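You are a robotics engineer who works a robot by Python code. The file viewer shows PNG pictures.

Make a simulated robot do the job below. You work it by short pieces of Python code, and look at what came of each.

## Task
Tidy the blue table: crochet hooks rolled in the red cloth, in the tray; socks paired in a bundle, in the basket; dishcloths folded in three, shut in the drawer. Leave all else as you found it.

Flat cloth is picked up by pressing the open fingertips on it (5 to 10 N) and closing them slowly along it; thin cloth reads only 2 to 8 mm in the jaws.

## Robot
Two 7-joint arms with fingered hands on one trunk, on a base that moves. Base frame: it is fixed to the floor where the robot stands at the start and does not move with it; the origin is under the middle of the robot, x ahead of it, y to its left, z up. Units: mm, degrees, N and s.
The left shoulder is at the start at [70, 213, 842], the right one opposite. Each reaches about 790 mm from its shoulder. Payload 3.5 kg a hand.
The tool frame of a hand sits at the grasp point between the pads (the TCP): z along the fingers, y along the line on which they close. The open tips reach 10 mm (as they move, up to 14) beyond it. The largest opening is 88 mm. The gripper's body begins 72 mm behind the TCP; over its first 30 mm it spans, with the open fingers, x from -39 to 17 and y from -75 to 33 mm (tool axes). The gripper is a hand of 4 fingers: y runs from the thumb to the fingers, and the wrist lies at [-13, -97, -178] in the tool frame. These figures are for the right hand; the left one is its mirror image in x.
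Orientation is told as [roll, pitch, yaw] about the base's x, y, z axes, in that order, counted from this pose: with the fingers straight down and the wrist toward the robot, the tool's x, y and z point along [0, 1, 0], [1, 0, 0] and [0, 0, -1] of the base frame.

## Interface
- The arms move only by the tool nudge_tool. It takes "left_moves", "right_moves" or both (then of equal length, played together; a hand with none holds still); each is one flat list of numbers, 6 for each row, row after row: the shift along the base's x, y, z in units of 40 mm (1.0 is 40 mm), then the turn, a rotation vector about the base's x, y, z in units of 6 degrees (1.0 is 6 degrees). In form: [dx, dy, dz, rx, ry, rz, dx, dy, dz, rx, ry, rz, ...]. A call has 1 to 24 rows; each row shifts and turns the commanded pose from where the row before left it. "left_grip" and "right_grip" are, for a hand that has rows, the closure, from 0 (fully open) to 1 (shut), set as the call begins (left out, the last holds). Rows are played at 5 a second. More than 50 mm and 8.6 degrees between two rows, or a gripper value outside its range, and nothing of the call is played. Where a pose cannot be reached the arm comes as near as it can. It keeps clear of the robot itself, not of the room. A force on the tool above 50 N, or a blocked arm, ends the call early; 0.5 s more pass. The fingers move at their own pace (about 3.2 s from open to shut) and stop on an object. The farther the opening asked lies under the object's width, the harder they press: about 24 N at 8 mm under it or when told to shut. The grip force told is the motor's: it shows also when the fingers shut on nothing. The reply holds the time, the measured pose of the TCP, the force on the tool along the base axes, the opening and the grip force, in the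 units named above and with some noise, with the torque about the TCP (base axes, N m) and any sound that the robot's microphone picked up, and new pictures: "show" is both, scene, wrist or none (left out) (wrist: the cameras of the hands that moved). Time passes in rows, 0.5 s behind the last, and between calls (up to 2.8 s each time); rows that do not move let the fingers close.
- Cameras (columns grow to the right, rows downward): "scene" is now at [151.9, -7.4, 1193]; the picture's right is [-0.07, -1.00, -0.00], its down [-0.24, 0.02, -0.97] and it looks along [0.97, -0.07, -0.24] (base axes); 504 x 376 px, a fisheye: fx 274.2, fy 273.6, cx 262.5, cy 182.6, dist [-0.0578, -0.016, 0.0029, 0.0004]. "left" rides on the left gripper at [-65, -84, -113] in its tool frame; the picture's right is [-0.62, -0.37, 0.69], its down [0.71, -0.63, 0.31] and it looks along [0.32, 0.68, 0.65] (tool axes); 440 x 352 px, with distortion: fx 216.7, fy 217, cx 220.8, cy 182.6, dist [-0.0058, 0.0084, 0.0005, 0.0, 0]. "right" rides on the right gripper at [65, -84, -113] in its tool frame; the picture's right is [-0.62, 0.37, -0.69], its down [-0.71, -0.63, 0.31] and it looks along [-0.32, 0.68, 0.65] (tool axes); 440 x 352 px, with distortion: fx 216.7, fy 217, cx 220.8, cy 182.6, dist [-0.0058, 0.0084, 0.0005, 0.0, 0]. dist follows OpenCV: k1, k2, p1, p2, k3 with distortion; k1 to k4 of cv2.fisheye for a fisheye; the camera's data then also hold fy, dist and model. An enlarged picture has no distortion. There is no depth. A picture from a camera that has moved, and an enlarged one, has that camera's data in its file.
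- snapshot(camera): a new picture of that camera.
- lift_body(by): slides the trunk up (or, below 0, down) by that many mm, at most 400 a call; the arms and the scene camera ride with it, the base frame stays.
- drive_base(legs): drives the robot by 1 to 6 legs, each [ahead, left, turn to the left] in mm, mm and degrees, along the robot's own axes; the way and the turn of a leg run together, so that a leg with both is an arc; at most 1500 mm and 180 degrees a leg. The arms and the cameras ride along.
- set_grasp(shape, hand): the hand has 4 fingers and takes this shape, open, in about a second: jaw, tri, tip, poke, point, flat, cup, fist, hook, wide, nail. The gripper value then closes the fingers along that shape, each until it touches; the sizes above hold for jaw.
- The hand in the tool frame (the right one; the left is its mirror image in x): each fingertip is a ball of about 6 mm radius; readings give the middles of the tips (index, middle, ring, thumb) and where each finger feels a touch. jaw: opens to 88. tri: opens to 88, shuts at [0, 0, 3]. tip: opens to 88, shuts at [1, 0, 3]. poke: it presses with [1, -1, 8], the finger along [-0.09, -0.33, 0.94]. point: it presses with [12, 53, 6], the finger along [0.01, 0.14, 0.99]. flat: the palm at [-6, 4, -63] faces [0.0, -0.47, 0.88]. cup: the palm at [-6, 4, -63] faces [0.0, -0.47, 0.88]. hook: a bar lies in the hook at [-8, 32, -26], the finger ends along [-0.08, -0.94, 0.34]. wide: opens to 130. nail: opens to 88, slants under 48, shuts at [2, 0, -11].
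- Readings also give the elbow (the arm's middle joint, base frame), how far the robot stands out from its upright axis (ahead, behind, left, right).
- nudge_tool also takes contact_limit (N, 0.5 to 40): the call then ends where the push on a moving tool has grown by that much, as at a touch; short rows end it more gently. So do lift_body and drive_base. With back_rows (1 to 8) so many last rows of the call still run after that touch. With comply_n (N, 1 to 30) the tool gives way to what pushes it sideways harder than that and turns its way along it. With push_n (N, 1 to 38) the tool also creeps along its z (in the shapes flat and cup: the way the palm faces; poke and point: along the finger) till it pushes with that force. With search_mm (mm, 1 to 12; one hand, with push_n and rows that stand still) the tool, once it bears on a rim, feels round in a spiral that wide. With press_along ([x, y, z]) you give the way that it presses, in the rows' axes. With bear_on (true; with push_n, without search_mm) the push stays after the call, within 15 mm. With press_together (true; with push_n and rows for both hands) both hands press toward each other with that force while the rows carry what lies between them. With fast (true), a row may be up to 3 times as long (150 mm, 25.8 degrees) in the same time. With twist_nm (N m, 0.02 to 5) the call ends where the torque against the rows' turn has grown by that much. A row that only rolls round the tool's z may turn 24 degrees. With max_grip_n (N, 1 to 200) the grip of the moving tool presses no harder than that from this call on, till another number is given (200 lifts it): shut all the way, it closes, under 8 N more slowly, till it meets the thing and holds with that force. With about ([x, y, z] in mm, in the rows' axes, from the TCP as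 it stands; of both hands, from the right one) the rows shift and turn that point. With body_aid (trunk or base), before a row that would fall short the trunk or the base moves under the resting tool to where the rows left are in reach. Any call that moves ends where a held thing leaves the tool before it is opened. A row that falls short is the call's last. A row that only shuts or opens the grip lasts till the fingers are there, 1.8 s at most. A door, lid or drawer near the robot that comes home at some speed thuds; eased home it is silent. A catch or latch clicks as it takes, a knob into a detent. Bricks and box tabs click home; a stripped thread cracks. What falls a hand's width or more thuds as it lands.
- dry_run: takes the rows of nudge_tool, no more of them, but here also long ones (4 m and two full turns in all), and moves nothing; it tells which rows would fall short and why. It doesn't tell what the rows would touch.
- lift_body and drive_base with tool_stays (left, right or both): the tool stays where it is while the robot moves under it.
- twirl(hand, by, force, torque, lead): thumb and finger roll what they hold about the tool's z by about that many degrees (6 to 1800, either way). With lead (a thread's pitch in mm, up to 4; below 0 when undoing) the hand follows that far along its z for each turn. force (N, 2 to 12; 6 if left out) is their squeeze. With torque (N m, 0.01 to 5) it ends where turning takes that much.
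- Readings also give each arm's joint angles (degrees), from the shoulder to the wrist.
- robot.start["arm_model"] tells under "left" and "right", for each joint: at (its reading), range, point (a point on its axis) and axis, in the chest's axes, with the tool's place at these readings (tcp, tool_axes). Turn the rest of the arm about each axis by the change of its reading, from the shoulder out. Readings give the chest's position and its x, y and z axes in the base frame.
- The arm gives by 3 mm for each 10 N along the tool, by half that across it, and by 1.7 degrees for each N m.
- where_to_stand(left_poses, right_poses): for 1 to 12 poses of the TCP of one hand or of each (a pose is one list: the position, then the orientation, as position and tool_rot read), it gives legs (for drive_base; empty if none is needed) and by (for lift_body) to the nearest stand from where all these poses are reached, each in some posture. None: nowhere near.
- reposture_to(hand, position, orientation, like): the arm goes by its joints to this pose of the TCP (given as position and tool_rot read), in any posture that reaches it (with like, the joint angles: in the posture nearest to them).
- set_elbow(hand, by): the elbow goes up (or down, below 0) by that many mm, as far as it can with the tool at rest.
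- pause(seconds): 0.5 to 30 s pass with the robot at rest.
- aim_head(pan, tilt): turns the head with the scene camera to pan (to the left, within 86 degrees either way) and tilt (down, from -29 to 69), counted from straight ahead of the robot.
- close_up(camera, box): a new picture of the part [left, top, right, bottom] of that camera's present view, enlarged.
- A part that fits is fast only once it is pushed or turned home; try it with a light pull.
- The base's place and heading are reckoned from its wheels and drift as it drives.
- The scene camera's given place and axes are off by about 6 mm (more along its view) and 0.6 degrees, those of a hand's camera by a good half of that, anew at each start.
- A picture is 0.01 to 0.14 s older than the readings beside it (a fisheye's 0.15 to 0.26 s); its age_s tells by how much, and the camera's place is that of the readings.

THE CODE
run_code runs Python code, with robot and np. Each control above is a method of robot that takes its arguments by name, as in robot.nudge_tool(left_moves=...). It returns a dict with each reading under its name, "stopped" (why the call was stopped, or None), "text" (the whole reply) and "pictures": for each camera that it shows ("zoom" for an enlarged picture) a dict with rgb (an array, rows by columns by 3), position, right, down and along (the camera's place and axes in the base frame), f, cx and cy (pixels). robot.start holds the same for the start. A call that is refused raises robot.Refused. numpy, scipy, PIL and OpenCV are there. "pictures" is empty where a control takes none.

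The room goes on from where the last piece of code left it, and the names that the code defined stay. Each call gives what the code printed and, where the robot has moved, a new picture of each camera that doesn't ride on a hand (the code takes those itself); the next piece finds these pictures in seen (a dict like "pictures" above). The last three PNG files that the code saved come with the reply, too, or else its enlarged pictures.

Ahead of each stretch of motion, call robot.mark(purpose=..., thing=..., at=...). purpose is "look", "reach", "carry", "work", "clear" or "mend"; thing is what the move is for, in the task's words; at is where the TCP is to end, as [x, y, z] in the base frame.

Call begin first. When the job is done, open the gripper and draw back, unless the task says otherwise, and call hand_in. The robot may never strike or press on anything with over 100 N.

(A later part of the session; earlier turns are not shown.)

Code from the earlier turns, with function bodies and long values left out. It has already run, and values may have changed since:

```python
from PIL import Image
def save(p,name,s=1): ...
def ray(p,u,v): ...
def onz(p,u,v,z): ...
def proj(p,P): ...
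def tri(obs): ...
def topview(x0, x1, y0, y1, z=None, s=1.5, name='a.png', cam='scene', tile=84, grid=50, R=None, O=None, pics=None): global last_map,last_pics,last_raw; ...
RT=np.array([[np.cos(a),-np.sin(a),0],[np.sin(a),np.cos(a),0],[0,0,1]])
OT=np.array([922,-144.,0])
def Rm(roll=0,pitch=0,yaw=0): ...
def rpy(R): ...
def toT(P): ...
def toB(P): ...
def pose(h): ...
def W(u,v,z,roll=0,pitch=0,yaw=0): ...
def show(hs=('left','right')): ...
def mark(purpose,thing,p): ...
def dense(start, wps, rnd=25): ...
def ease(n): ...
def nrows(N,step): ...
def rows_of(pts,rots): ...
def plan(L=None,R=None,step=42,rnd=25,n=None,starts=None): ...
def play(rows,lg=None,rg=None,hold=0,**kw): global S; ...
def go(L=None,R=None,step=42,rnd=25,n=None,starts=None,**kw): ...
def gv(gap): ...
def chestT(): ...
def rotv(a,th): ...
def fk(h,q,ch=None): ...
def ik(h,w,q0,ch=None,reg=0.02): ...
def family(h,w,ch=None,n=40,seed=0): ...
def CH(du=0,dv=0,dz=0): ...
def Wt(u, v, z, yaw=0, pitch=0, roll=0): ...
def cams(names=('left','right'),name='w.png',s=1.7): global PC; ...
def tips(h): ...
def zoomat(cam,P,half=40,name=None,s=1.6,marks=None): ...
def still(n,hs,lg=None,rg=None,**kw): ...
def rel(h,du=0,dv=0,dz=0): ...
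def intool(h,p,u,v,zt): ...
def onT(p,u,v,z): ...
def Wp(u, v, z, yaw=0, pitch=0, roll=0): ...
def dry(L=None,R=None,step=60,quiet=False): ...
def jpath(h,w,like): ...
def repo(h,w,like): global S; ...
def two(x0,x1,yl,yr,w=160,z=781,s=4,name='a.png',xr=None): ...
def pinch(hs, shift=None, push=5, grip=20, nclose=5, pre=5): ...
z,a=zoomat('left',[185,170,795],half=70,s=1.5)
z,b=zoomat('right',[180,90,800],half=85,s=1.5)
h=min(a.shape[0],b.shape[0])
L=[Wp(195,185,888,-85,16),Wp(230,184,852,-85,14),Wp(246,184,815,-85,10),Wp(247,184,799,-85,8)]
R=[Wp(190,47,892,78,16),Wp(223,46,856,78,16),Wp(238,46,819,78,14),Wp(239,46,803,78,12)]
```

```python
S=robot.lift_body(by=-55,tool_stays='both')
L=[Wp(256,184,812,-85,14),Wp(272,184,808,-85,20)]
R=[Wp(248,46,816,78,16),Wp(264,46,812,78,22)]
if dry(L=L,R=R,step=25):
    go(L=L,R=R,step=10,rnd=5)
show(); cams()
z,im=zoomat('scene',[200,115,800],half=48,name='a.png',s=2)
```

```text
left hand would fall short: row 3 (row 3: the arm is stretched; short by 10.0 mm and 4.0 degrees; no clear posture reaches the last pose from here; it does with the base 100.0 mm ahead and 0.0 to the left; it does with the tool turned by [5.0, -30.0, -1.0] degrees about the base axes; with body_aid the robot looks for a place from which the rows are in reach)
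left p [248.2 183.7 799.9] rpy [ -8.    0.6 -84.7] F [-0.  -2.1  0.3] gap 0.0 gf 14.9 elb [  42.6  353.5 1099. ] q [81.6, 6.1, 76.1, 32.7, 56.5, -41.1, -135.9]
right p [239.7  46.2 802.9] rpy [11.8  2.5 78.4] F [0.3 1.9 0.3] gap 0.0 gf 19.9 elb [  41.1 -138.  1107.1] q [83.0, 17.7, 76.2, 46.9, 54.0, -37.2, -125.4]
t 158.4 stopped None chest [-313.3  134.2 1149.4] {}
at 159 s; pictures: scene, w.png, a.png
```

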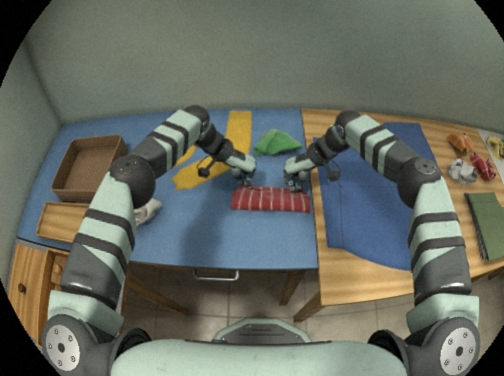

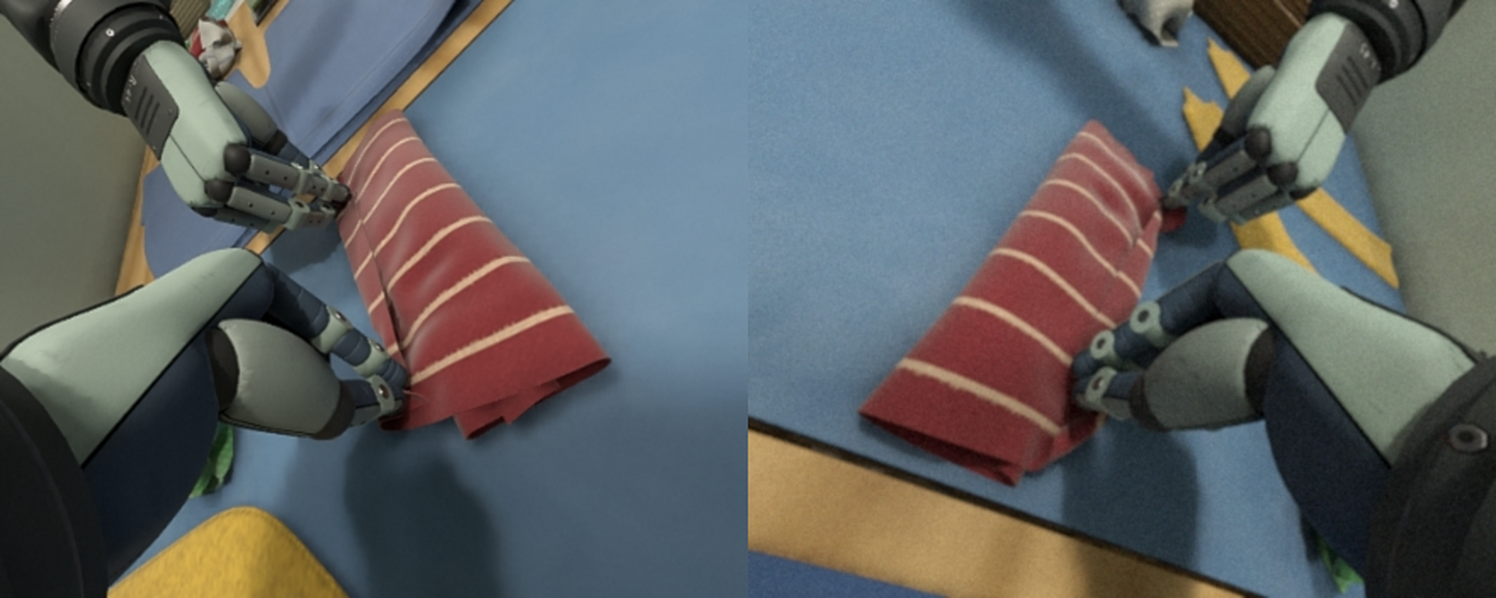

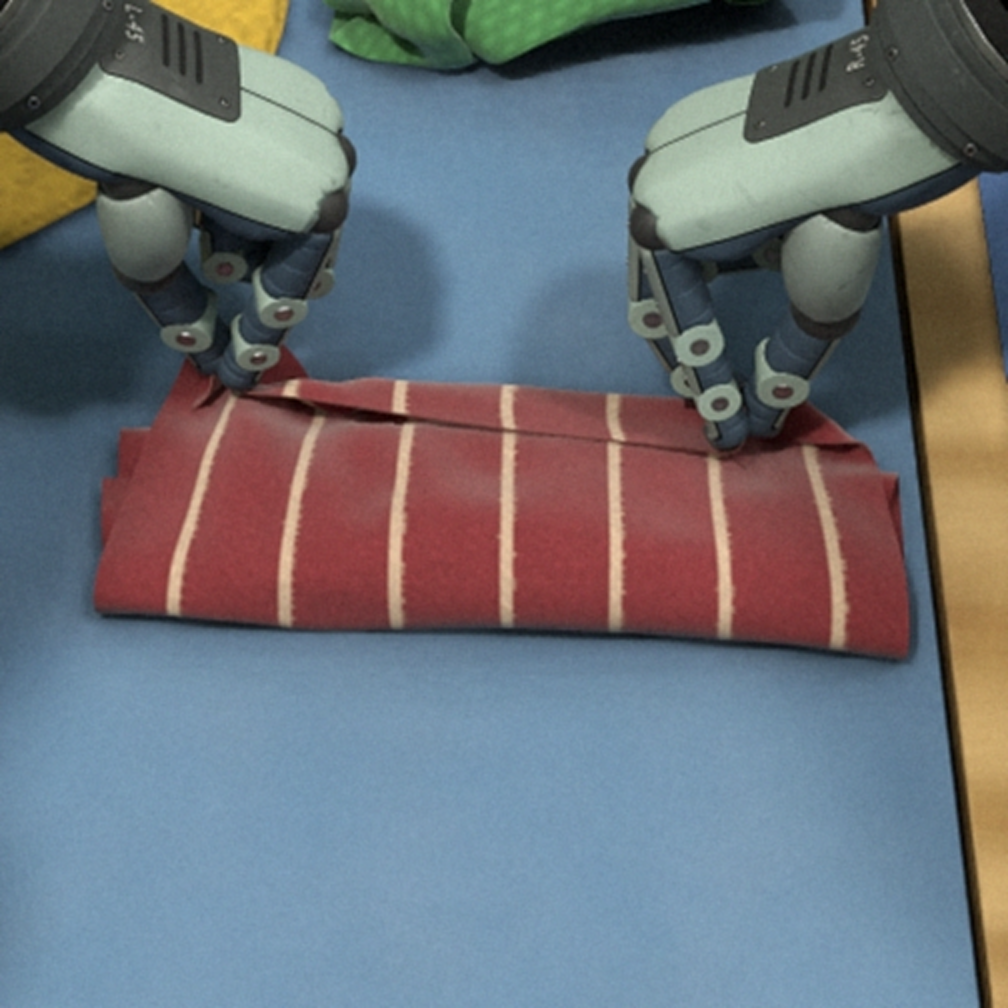

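```python
L=[Wp(257,184,812,-82,9),Wp(274,184,810,-78,9)]
R=[Wp(250,46,816,78,15),Wp(268,46,814,76,17)]
if dry(L=L,R=R,step=25):
    go(L=L,R=R,step=10,rnd=5)
show(); cams()
z,im=zoomat('scene',[215,115,800],half=48,name='a.png',s=2)
```

```text
every row is in reach
left p [272.  185.1 809.5] rpy [ -8.8   2.1 -78.8] F [ 0.3 -1.7  0.1] gap 0.0 gf 15.4 elb [  41.6  323.6 1101. ] q [83.0, -0.2, 65.7, 21.7, 50.8, -50.3, -126.3]
right p [268.7  46.6 813.4] rpy [16.7  3.6 76.4] F [0.3 1.5 0.4] gap 0.0 gf 20.5 elb [  44.7  -63.8 1097.1] q [83.3, 2.2, 51.4, 19.3, 40.3, -66.2, -111.8]
t 161.1 stopped None chest [-313.   134.5 1149.3] {}
at 161 s; pictures: scene, w.png, a.png
```

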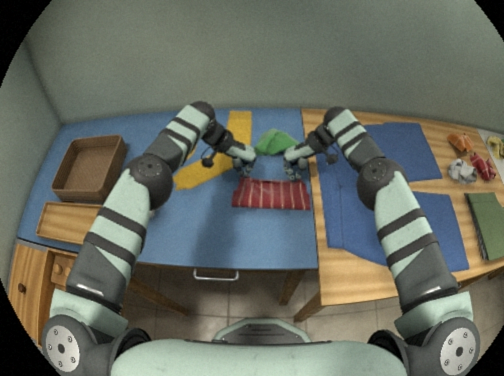

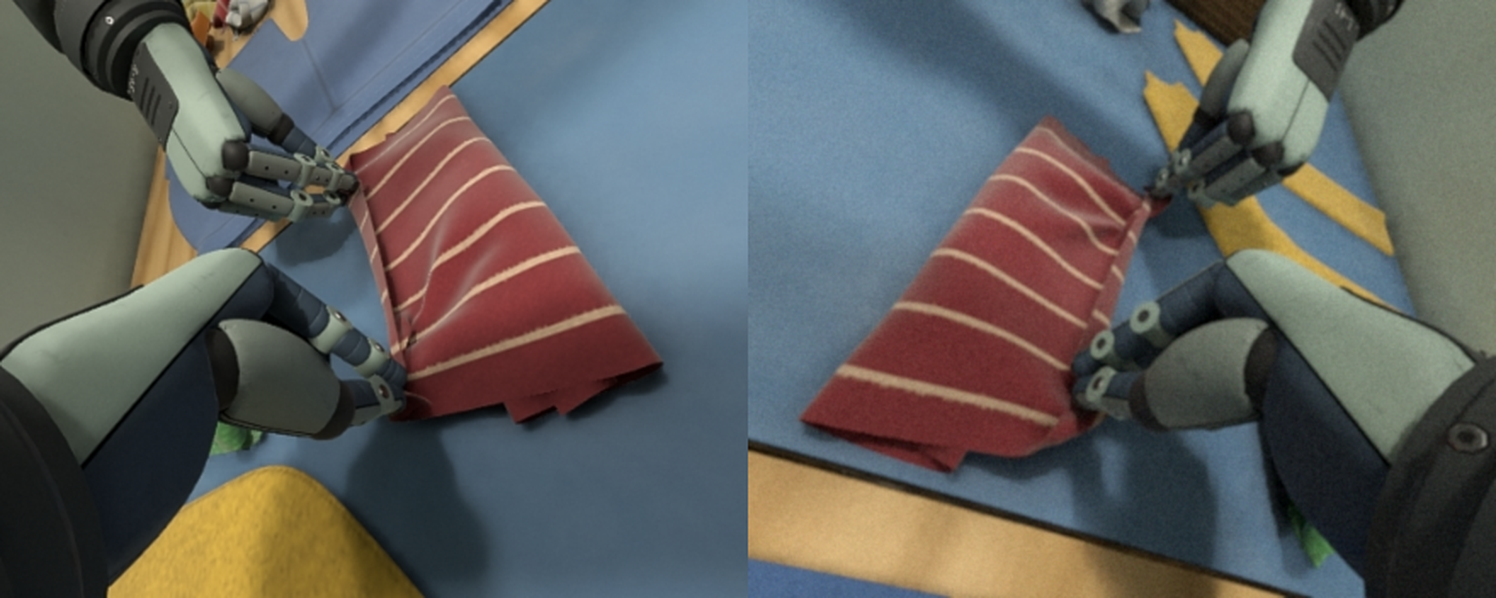

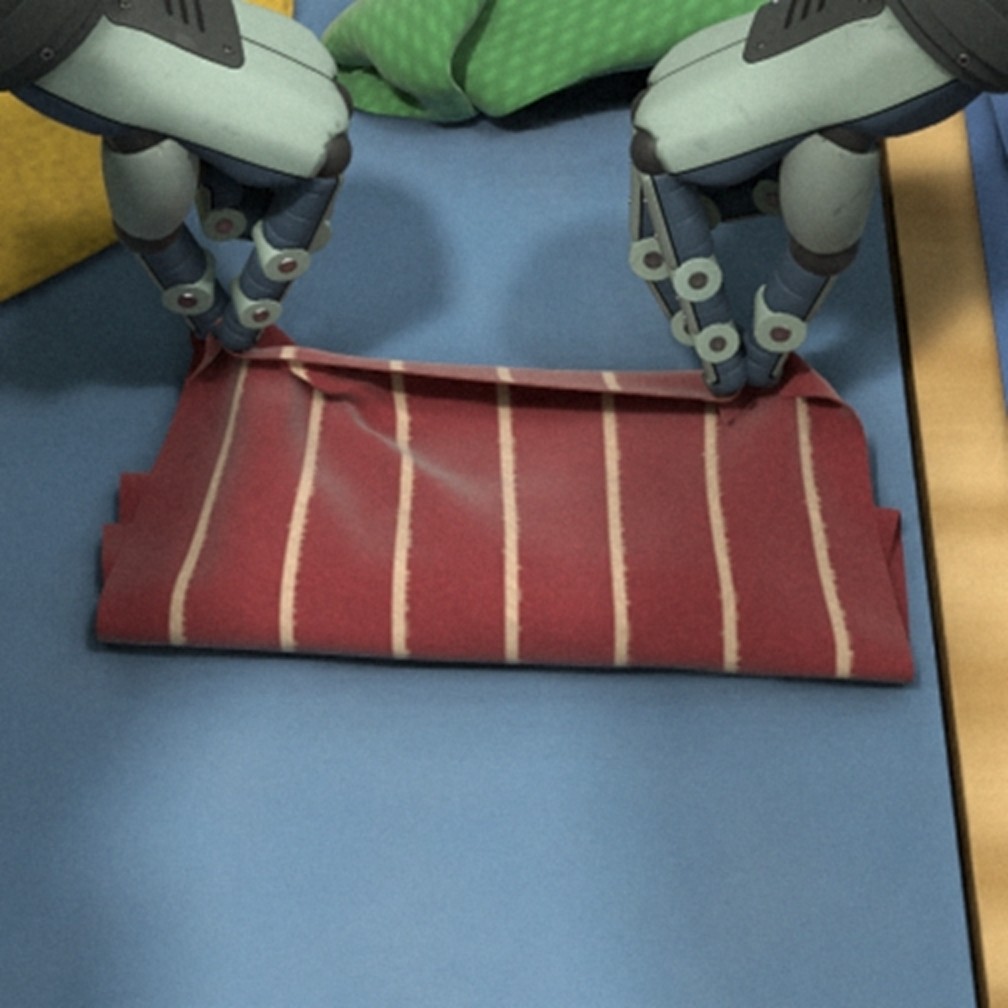

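```python
still(4,['left','right'],lg=0.7,rg=0.7)
mark('clear','red cloth',[260,0,870])
L=[Wp(282,186,815,-75,4),Wp(270,215,870,-55,0),Wp(220,290,890,-30,0)]
R=[Wp(278,44,819,73,10),Wp(265,20,870,50,0),Wp(215,-40,890,25,0)]
if dry(L=L,R=R,step=35):
    go(L=L,R=R,step=36,rnd=15)
show(); cams()
_=topview(100,320,-20,260,z=790,s=3.5,R=RT,O=OT,tile=64,name='a.png',grid=20)
```

```text
every row is in reach
left p [220.1 289.4 889.8] rpy [  0.2  -0.4 -29.8] F [ 0.5 -0.4  0.2] gap 26.4 gf 0.1 elb [ -36.2  545.5 1090.9] q [72.8, 46.7, 110.7, 102.6, 63.4, 22.7, -76.4]
right p [213.1 -40.  890.9] rpy [-0.2  0.2 25. ] F [-0.1  0.2  0.4] gap 28.8 gf 0.1 elb [ -28.5 -235.4 1272.9] q [125.8, 35.4, 30.2, 110.5, 19.2, 10.1, -47.8]
t 167.0 stopped None chest [-314.   134.7 1147.1] {}
at 167 s; pictures: scene, w.png, a.png
```

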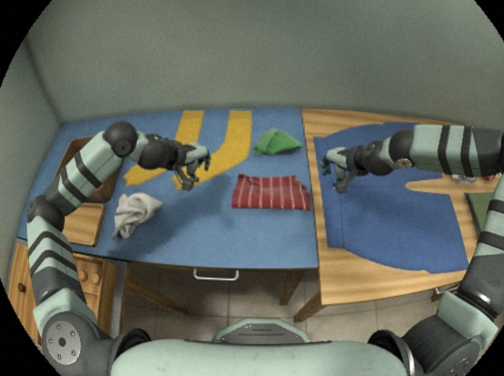

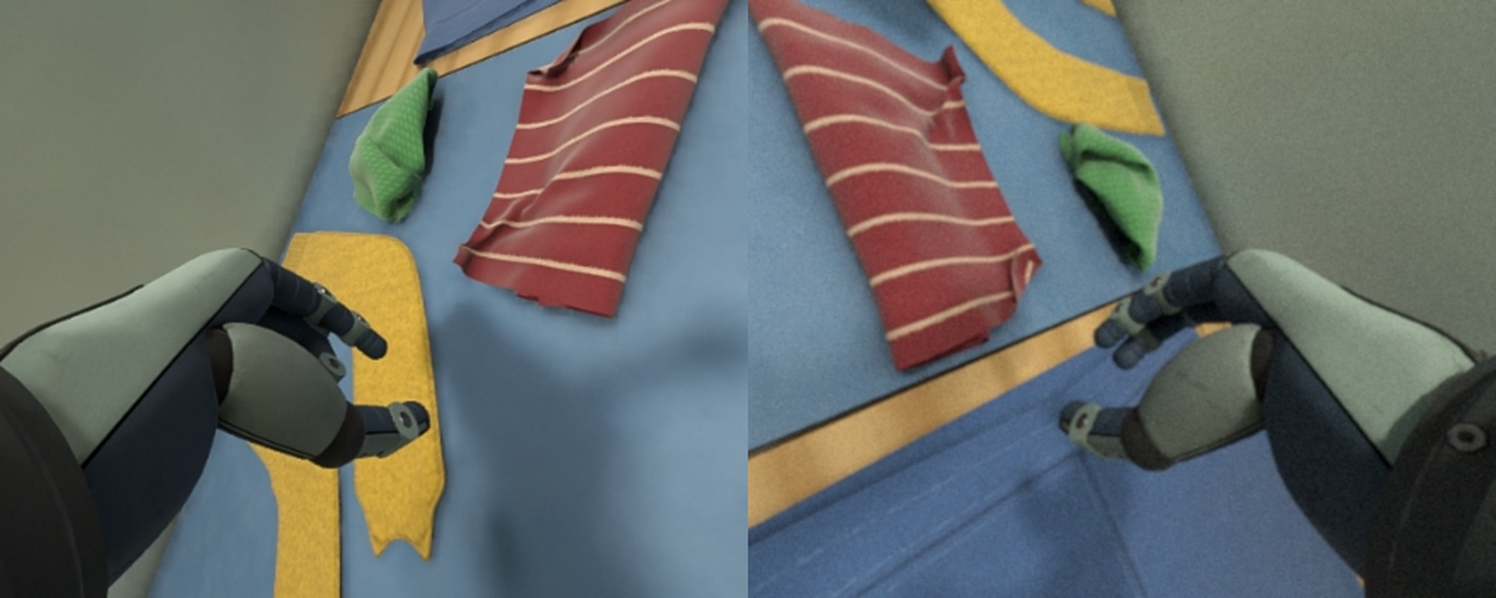

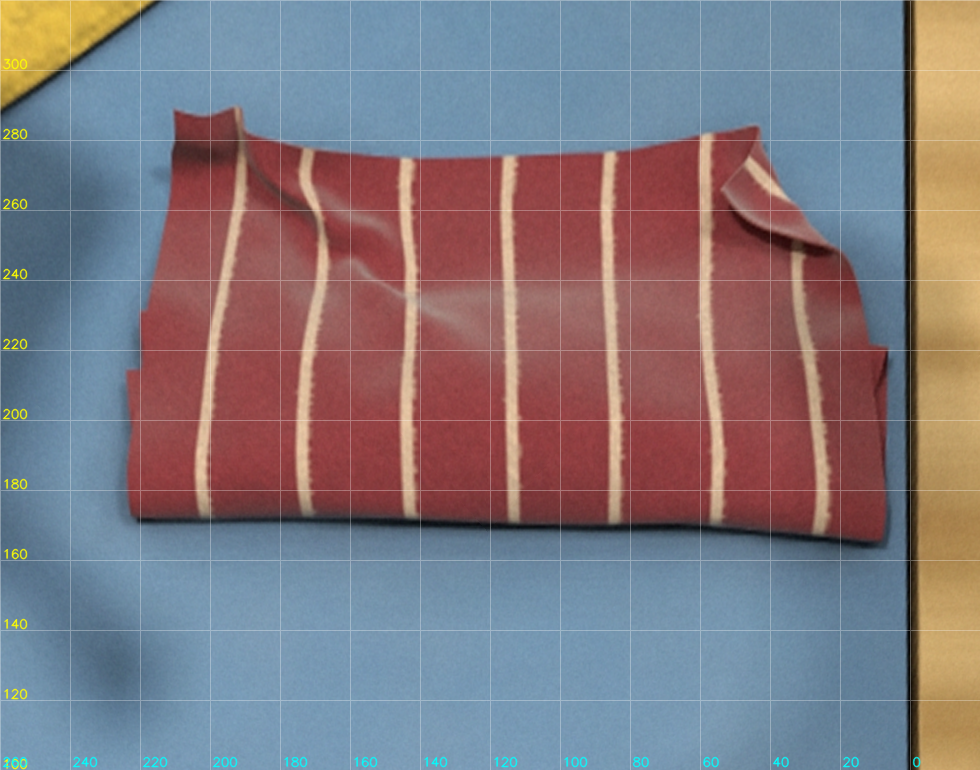

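```python
mark('reach','roll of crochet hooks',[200,112,793])
S=robot.set_grasp(shape='jaw',hand='left')
L=[Wp(202,140,860,-5,0),Wp(201,112,835,-1,0)]
ok=dry(L=L+[Wp(201,112,793,-1,0),Wp(201,112,900,-1,0),Wp(100,760,900,0,0),Wp(100,760,800,0,0)])
if dry(L=L):
    go(L=L,lg=gv(72))
show(); cams()
_=topview(120,320,0,260,z=790,s=3.5,R=RT,O=OT,tile=0,name='b.png',grid=20,cam='left')
```

```text
every row is in reach
every row is in reach
left p [201.  111.7 835.3] rpy [ 0.1  0.3 -1.1] F [ 0.2 -0.2  0. ] gap 72.8 gf 0.0 elb [  46.   348.  1129.2] q [87.5, 5.0, 79.6, 87.5, 72.5, 38.4, -11.5]
right p [212.9 -41.3 890.6] rpy [-0.1  0.2 25. ] F [-0.1  0.1  0.1] gap 28.8 gf 0.0 elb [ -28.5 -235.4 1272.9] q [125.8, 35.4, 30.2, 110.5, 19.2, 10.2, -47.8]
t 170.3 stopped None chest [-314.1  133.6 1147.5] {}
at 170 s; pictures: scene, w.png, b.png
```

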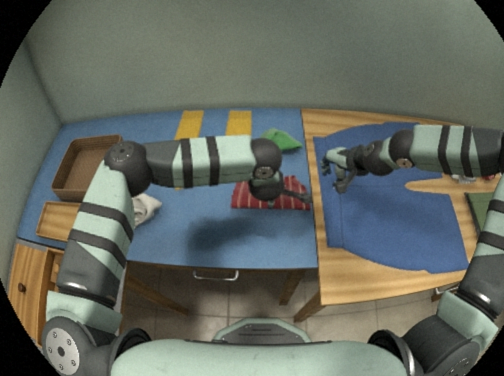

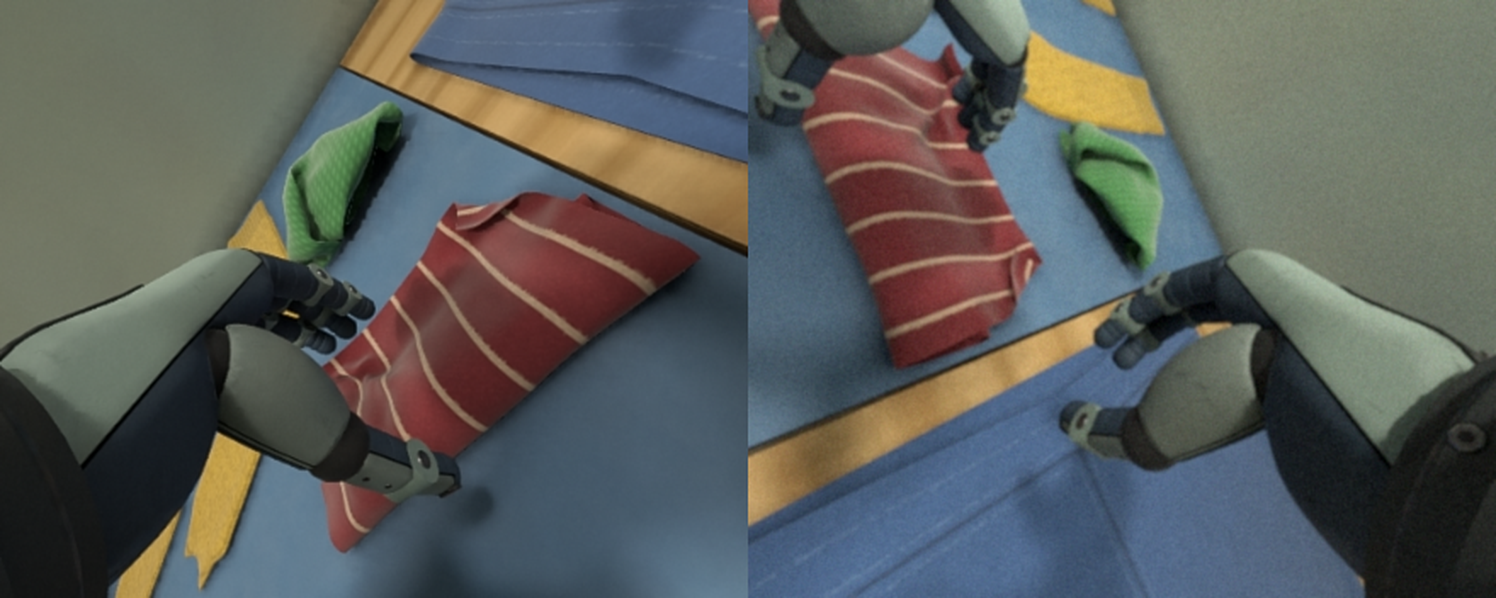

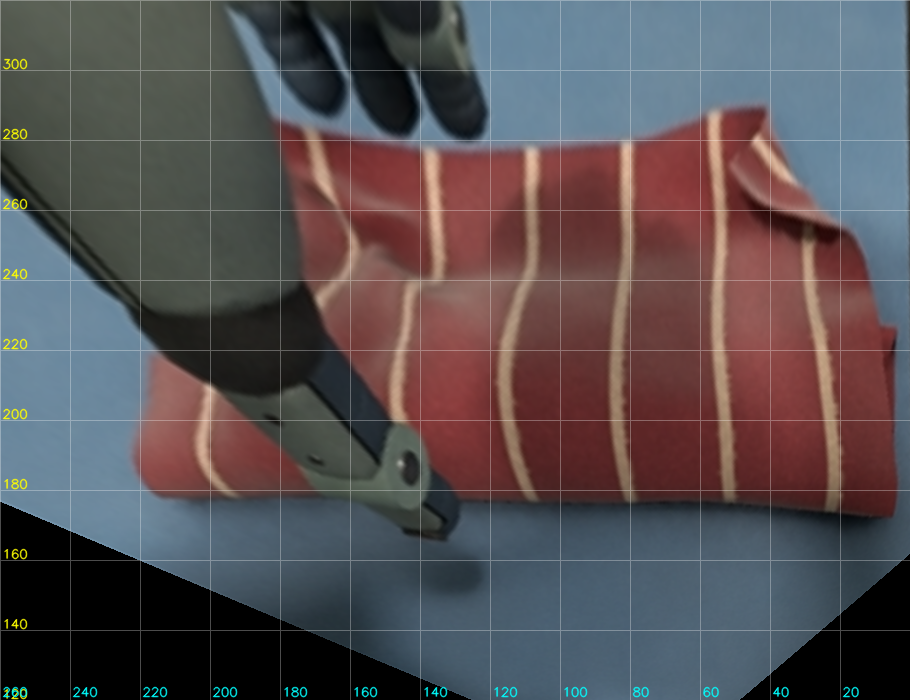

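```python
go(L=[Wp(202,110,803,-1,0)],step=14)
go(L=[Wp(202,110,791,-1,0)],step=4,contact_limit=2.5)
show(['left'])
still(7,['left'],lg=1,max_grip_n=12)
show(['left']); print(S['left_fingertips'])
cams()
```

```text
left p [202.1 110.  791.1] rpy [-0.1  0.  -1.1] F [ 0.2 -0.4  0.2] gap 72.8 gf 0.1 elb [  43.3  343.4 1106.2] q [83.5, 4.0, 74.7, 83.9, 64.2, 41.1, -15.3]
t 172.4 stopped None chest [-314.1  133.6 1147.5] {}
left p [202.2 109.9 791.4] rpy [-0.2 -0.1 -1.1] F [-0.1 -0.4  0.4] gap 34.0 gf 12.2 elb [  43.3  343.4 1106.2] q [83.5, 4.1, 74.7, 83.9, 64.2, 41.1, -15.3]
t 175.7 stopped None chest [-314.2  133.6 1147.5] {'left_touch': [[-4.2, 18.1, 2.2], [8.7, 16.9, 4.4], [22.8, 15.1, 1.9], [-1.6, -21.5, 3.2]]}
[[-5.2, 22.0, 3.6], [10.8, 20.8, 4.2], [22.5, 20.2, -0.2], [-1.1, -27.9, 3.7]]
at 176 s; pictures: scene, w.png
```

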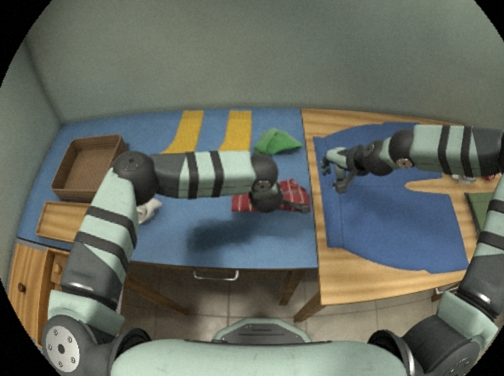

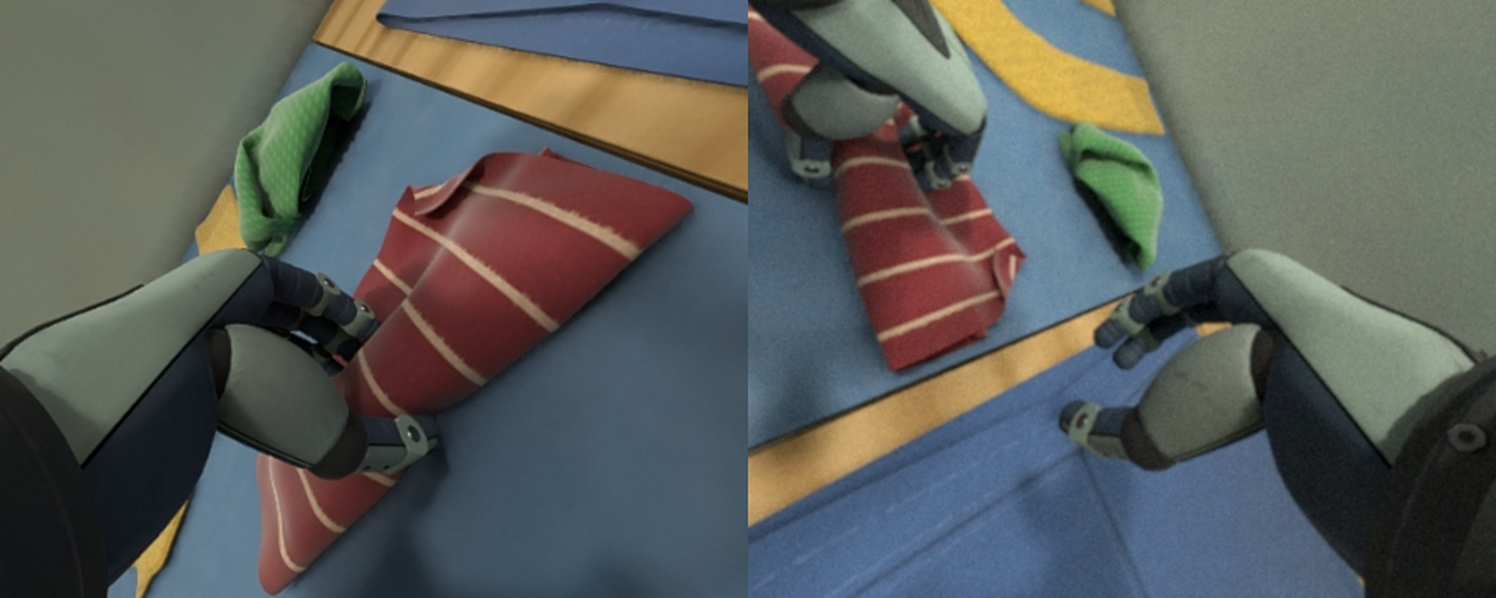

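```python
mark('carry','roll of crochet hooks',[100,765,800])
go(L=[rel('left',0,0,62)],step=14)
show(['left']); cams()
z,a=zoomat('right',[205,90,835],half=90,name='a.png')
```

```text
left p [202.8 109.4 853.2] rpy [ 0.2  0.  -1.1] F [ 1.1 -0.5 -0.5] gap 32.8 gf 11.8 elb [  46.4  342.  1152. ] q [92.0, 3.9, 77.3, 88.6, 72.6, 34.6, -8.3]
t 177.7 stopped None chest [-314.1  133.4 1147.2] {'left_touch': [[-5.3, 17.5, 3.9], [9.5, 16.8, 3.9], [22.8, 14.3, 0.9], [-1.6, -22.8, 2.1]]}
at 179 s; pictures: scene, w.png, a.png
```

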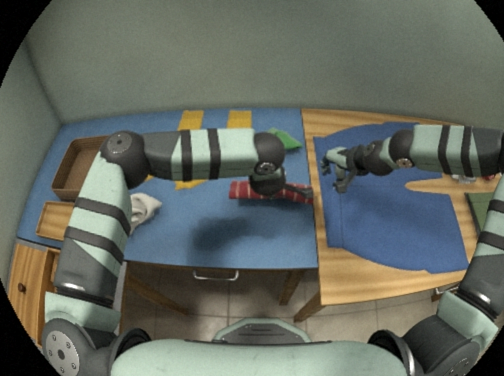

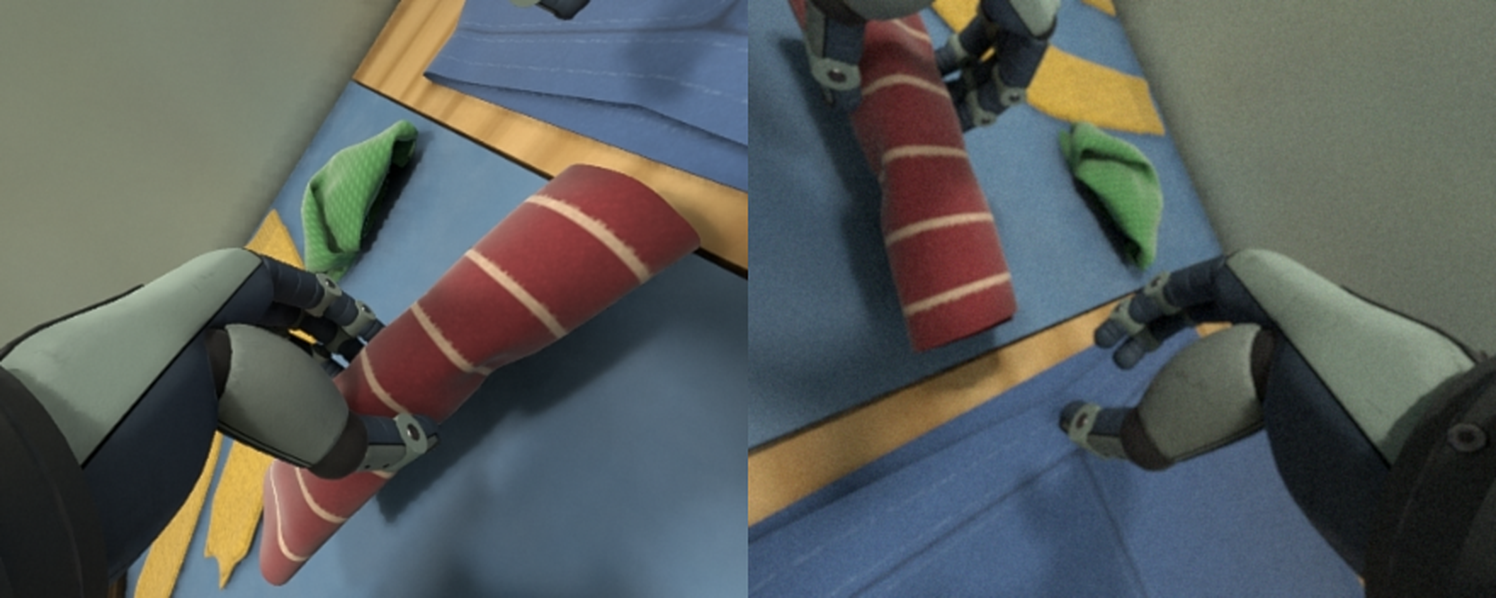

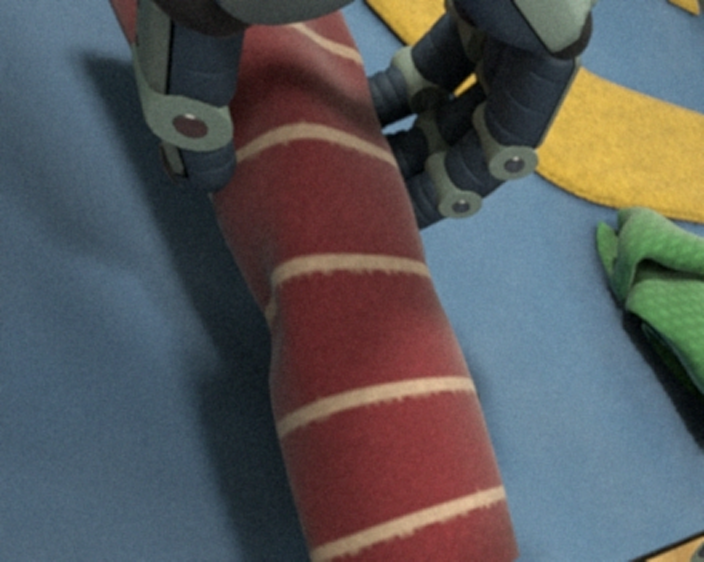

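```python
L=[Wp(195,170,915,-1,0),Wp(110,680,915,0,0),Wp(62,770,885,0,0)]
if dry(L=L+[Wp(52,770,840,0,0),Wp(105,770,798,0,0)]):
    go(L=L,step=36,rnd=40)
show(['left']); cams()
_=topview(-40,240,580,980,z=800,s=2.8,R=RT,O=OT,tile=0,name='b.png',grid=20,cam='left')
z,a=zoomat('scene',[90,770,820],half=60,name='a.png')
```

```text
every row is in reach
left p [ 61.5 770.6 885.2] rpy [-0.2  0.  -0.1] F [ 0.2 -0.6 -0.4] gap 32.4 gf 12.2 elb [-261.4  643.4 1127.7] q [119.6, 98.3, 62.0, 71.1, 56.5, -12.3, -114.3]
t 184.9 stopped None chest [-315.4  136.1 1147.9] {'left_touch': [[-4.8, 18.4, 4.5], [9.8, 16.5, 3.5], [22.7, 14.7, 1.4], [-0.8, -22.3, 2.5]]}
at 185 s; pictures: scene, w.png, b.png, a.png
```

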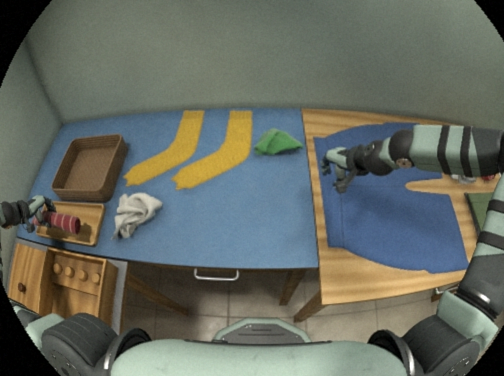

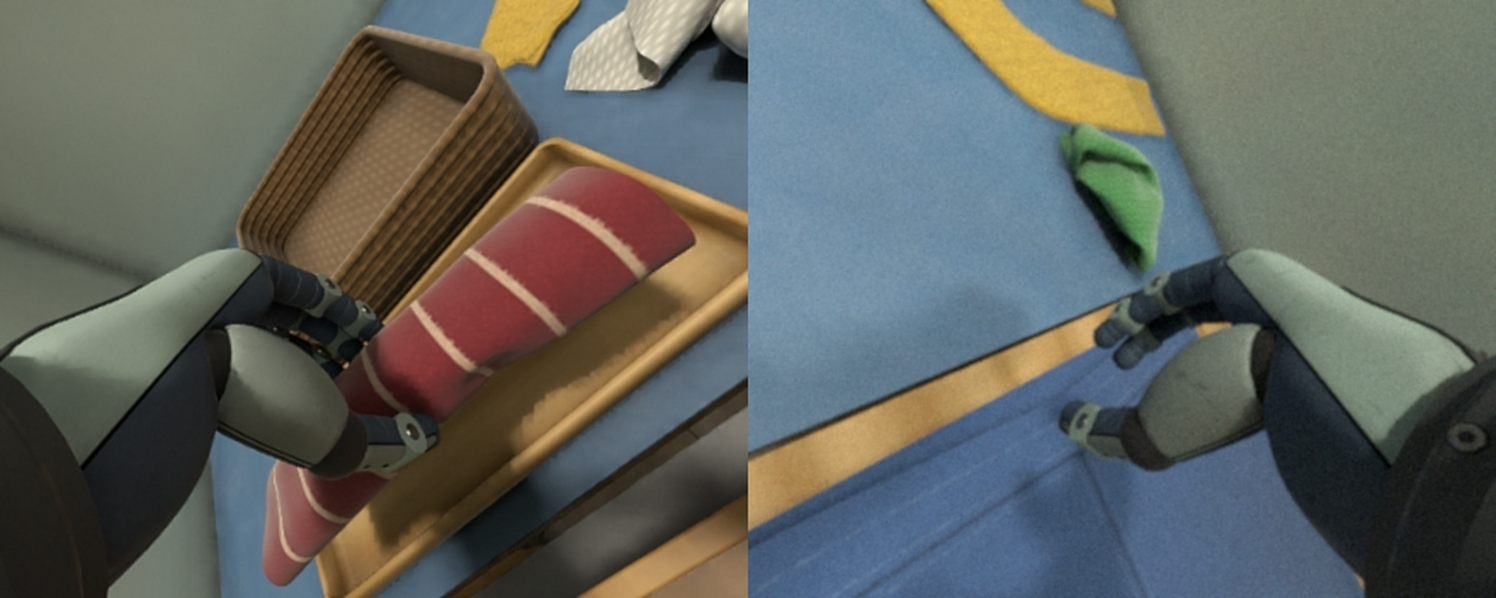

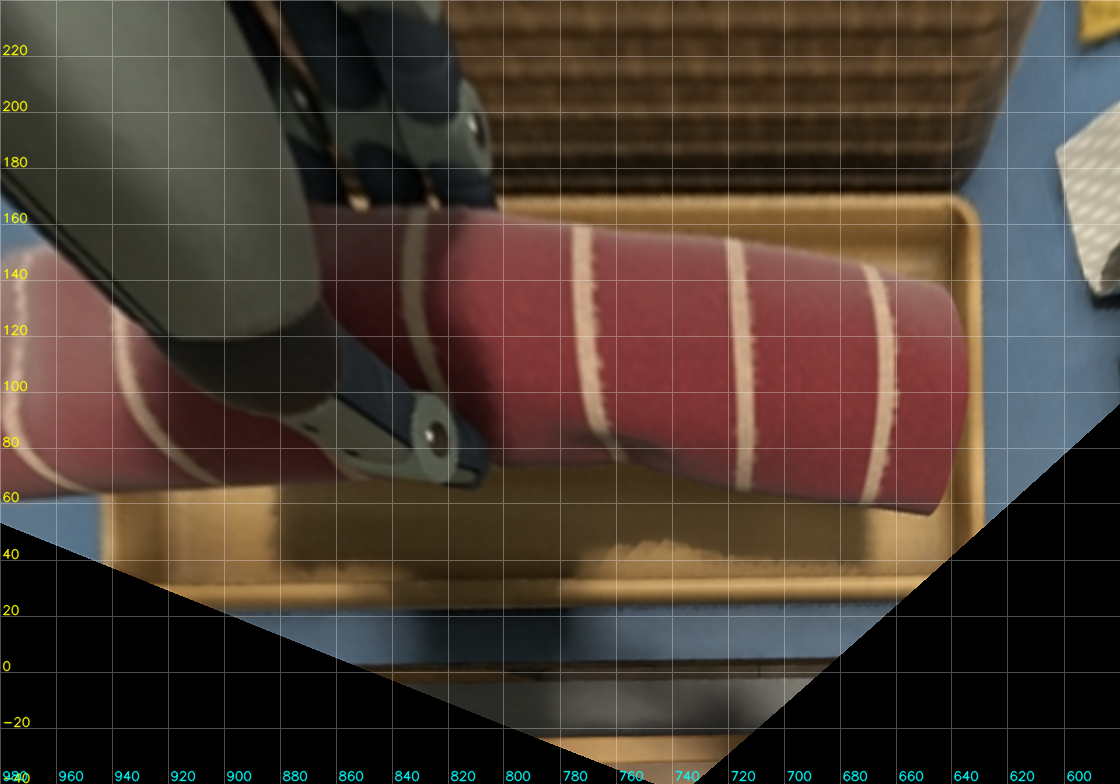

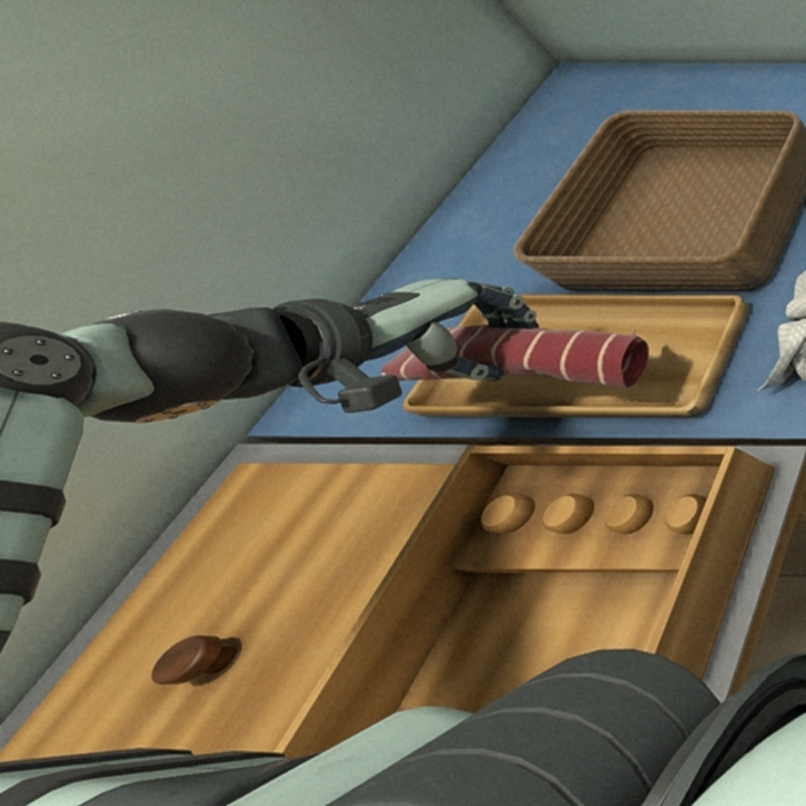

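```python
z,a=zoomat('scene',[65,700,870],half=24,name='a.png',s=1.8)
```

```text
at 185 s; pictures: a.png
```

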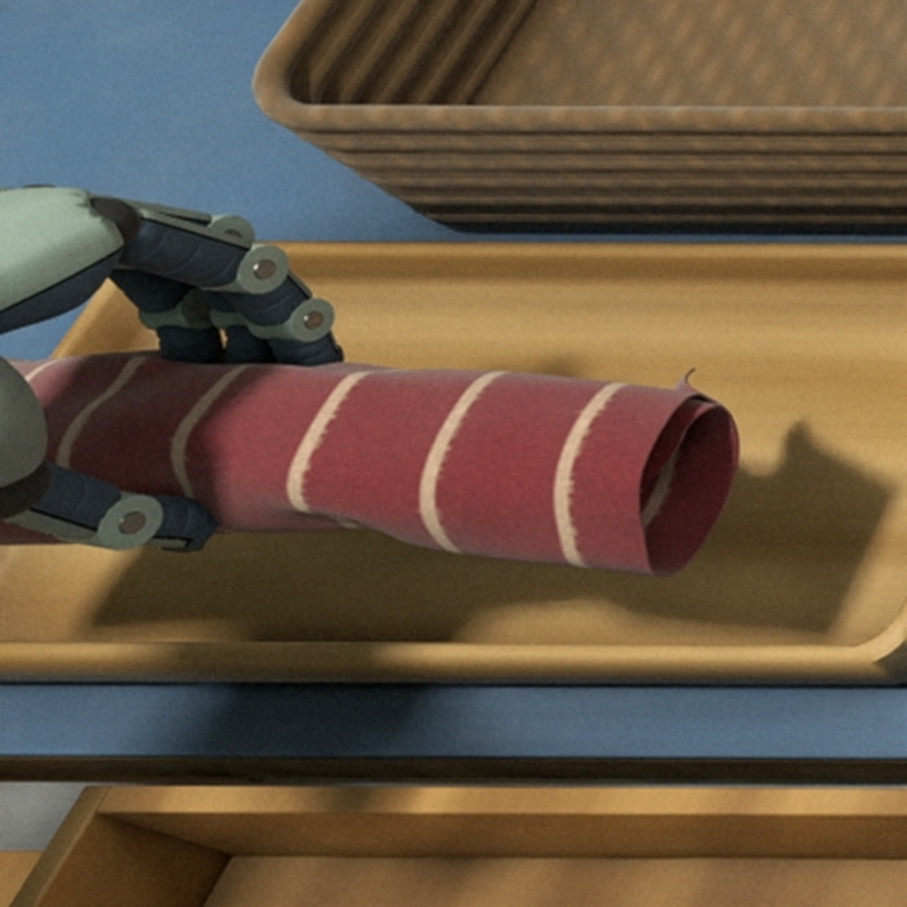

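```python
mark('carry','roll of crochet hooks',[116,782,797])
L=[Wp(50,782,850,0,0),Wp(66,782,833,0,0),Wp(98,782,815,0,0),Wp(115,782,805,0,0)]
if dry(L=L,step=20):
    go(L=L,step=13,rnd=8)
    go(L=[Wp(118,782,792,0,0)],step=3,contact_limit=2.5)
show(['left']); cams()
z,a=zoomat('scene',[110,760,800],half=36,name='a.png',s=1.8)
```

```text
every row is in reach
STOPPED: stopped in row 4 (left hand): the force on the tool changed by as much as was asked; the commanded pose now lies on the row's line, as far along as the tool got
left p [116.2 782.6 801.8] rpy [-0.1 -0.2  0.1] F [ 0.6 -0.5  0.6] gap 32.4 gf 11.7 elb [-174.6  634.3 1137.8] q [99.3, 78.8, 39.0, 56.1, 12.9, -28.2, -87.6]
t 189.1 stopped stopped in row 4 (left hand): the force on the tool changed by as much as was asked; the commanded pose now lies on the row's line, as far along as the tool got chest [-315.1  135.9 1147.9] {'left_touch': [[-4.9, 17.7, 3.6], [8.8, 16.6, 3.5], [23.4, 15.4, 2.6], [-1.0, -23.2, 2.1]]}
at 189 s; pictures: scene, w.png, a.png
```

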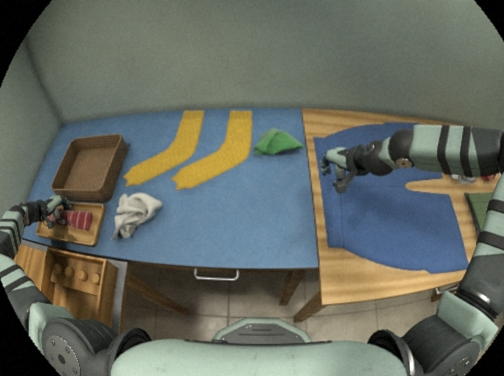

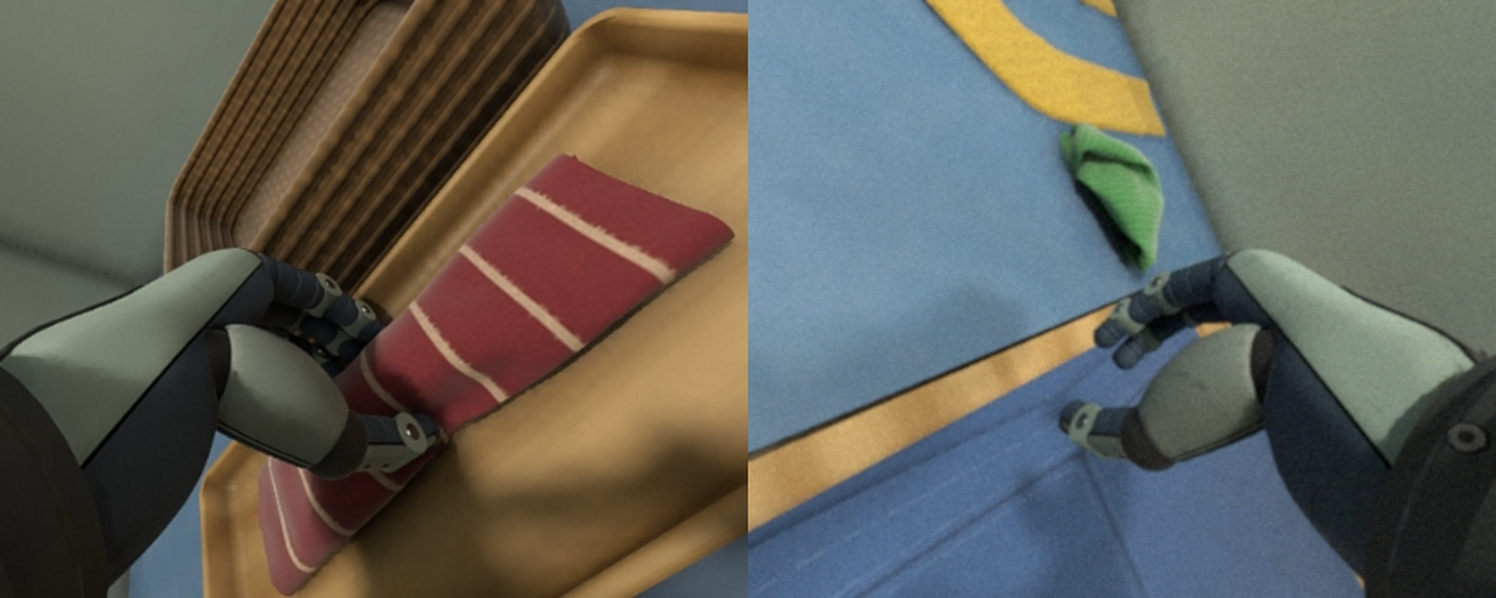

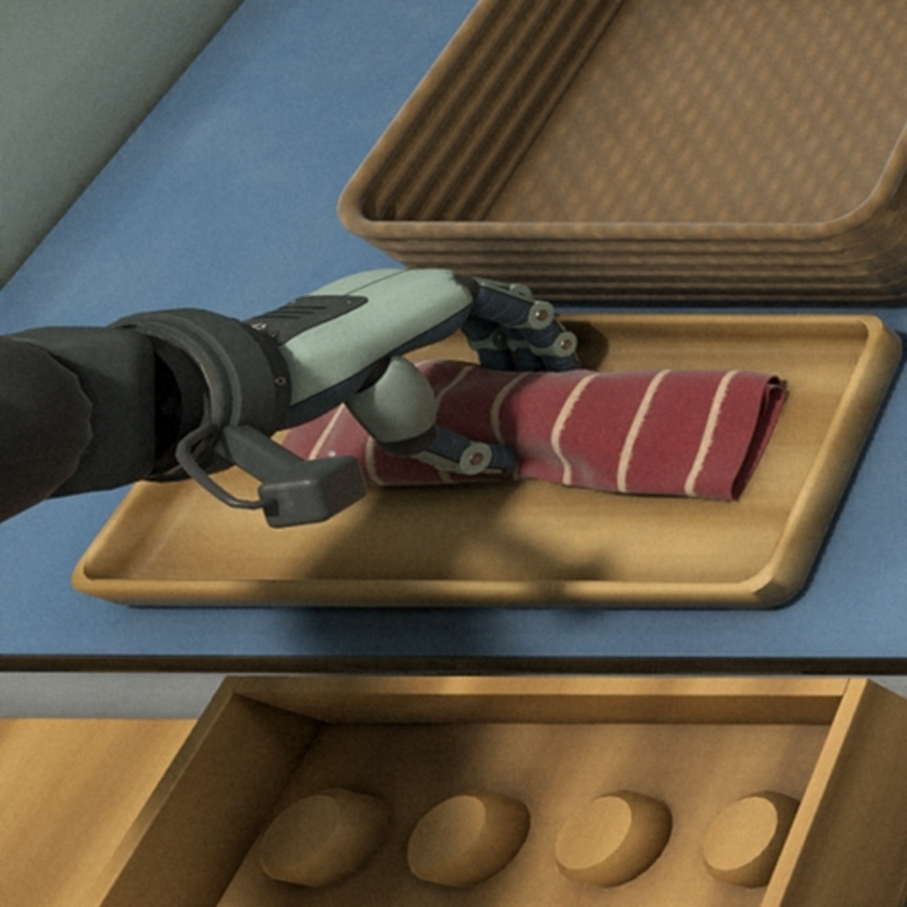

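```python
mark('clear','roll of crochet hooks',[130,740,900])
still(4,['left'],lg=gv(50))
go(L=[rel('left',0,0,50),Wp(130,740,905,-5,0)],step=22,rnd=15)
show(['left']); cams()
z,a=zoomat('scene',[110,780,800],half=30,name='a.png',s=1.8)
_=topview(180,620,130,650,z=783,s=2.2,R=RT,O=OT,tile=64,name='b.png',grid=50)
```

```text
left p [130.  739.8 904.7] rpy [ 0.1  0.2 -5. ] F [ 0.  -0.5 -0.2] gap 50.8 gf 0.0 elb [-205.1  640.4 1160.9] q [131.5, 85.2, 41.8, 68.2, 49.2, -18.3, -106.0]
t 192.4 stopped None chest [-315.   135.9 1147.9] {}
at 192 s; pictures: scene, w.png, a.png, b.png
```

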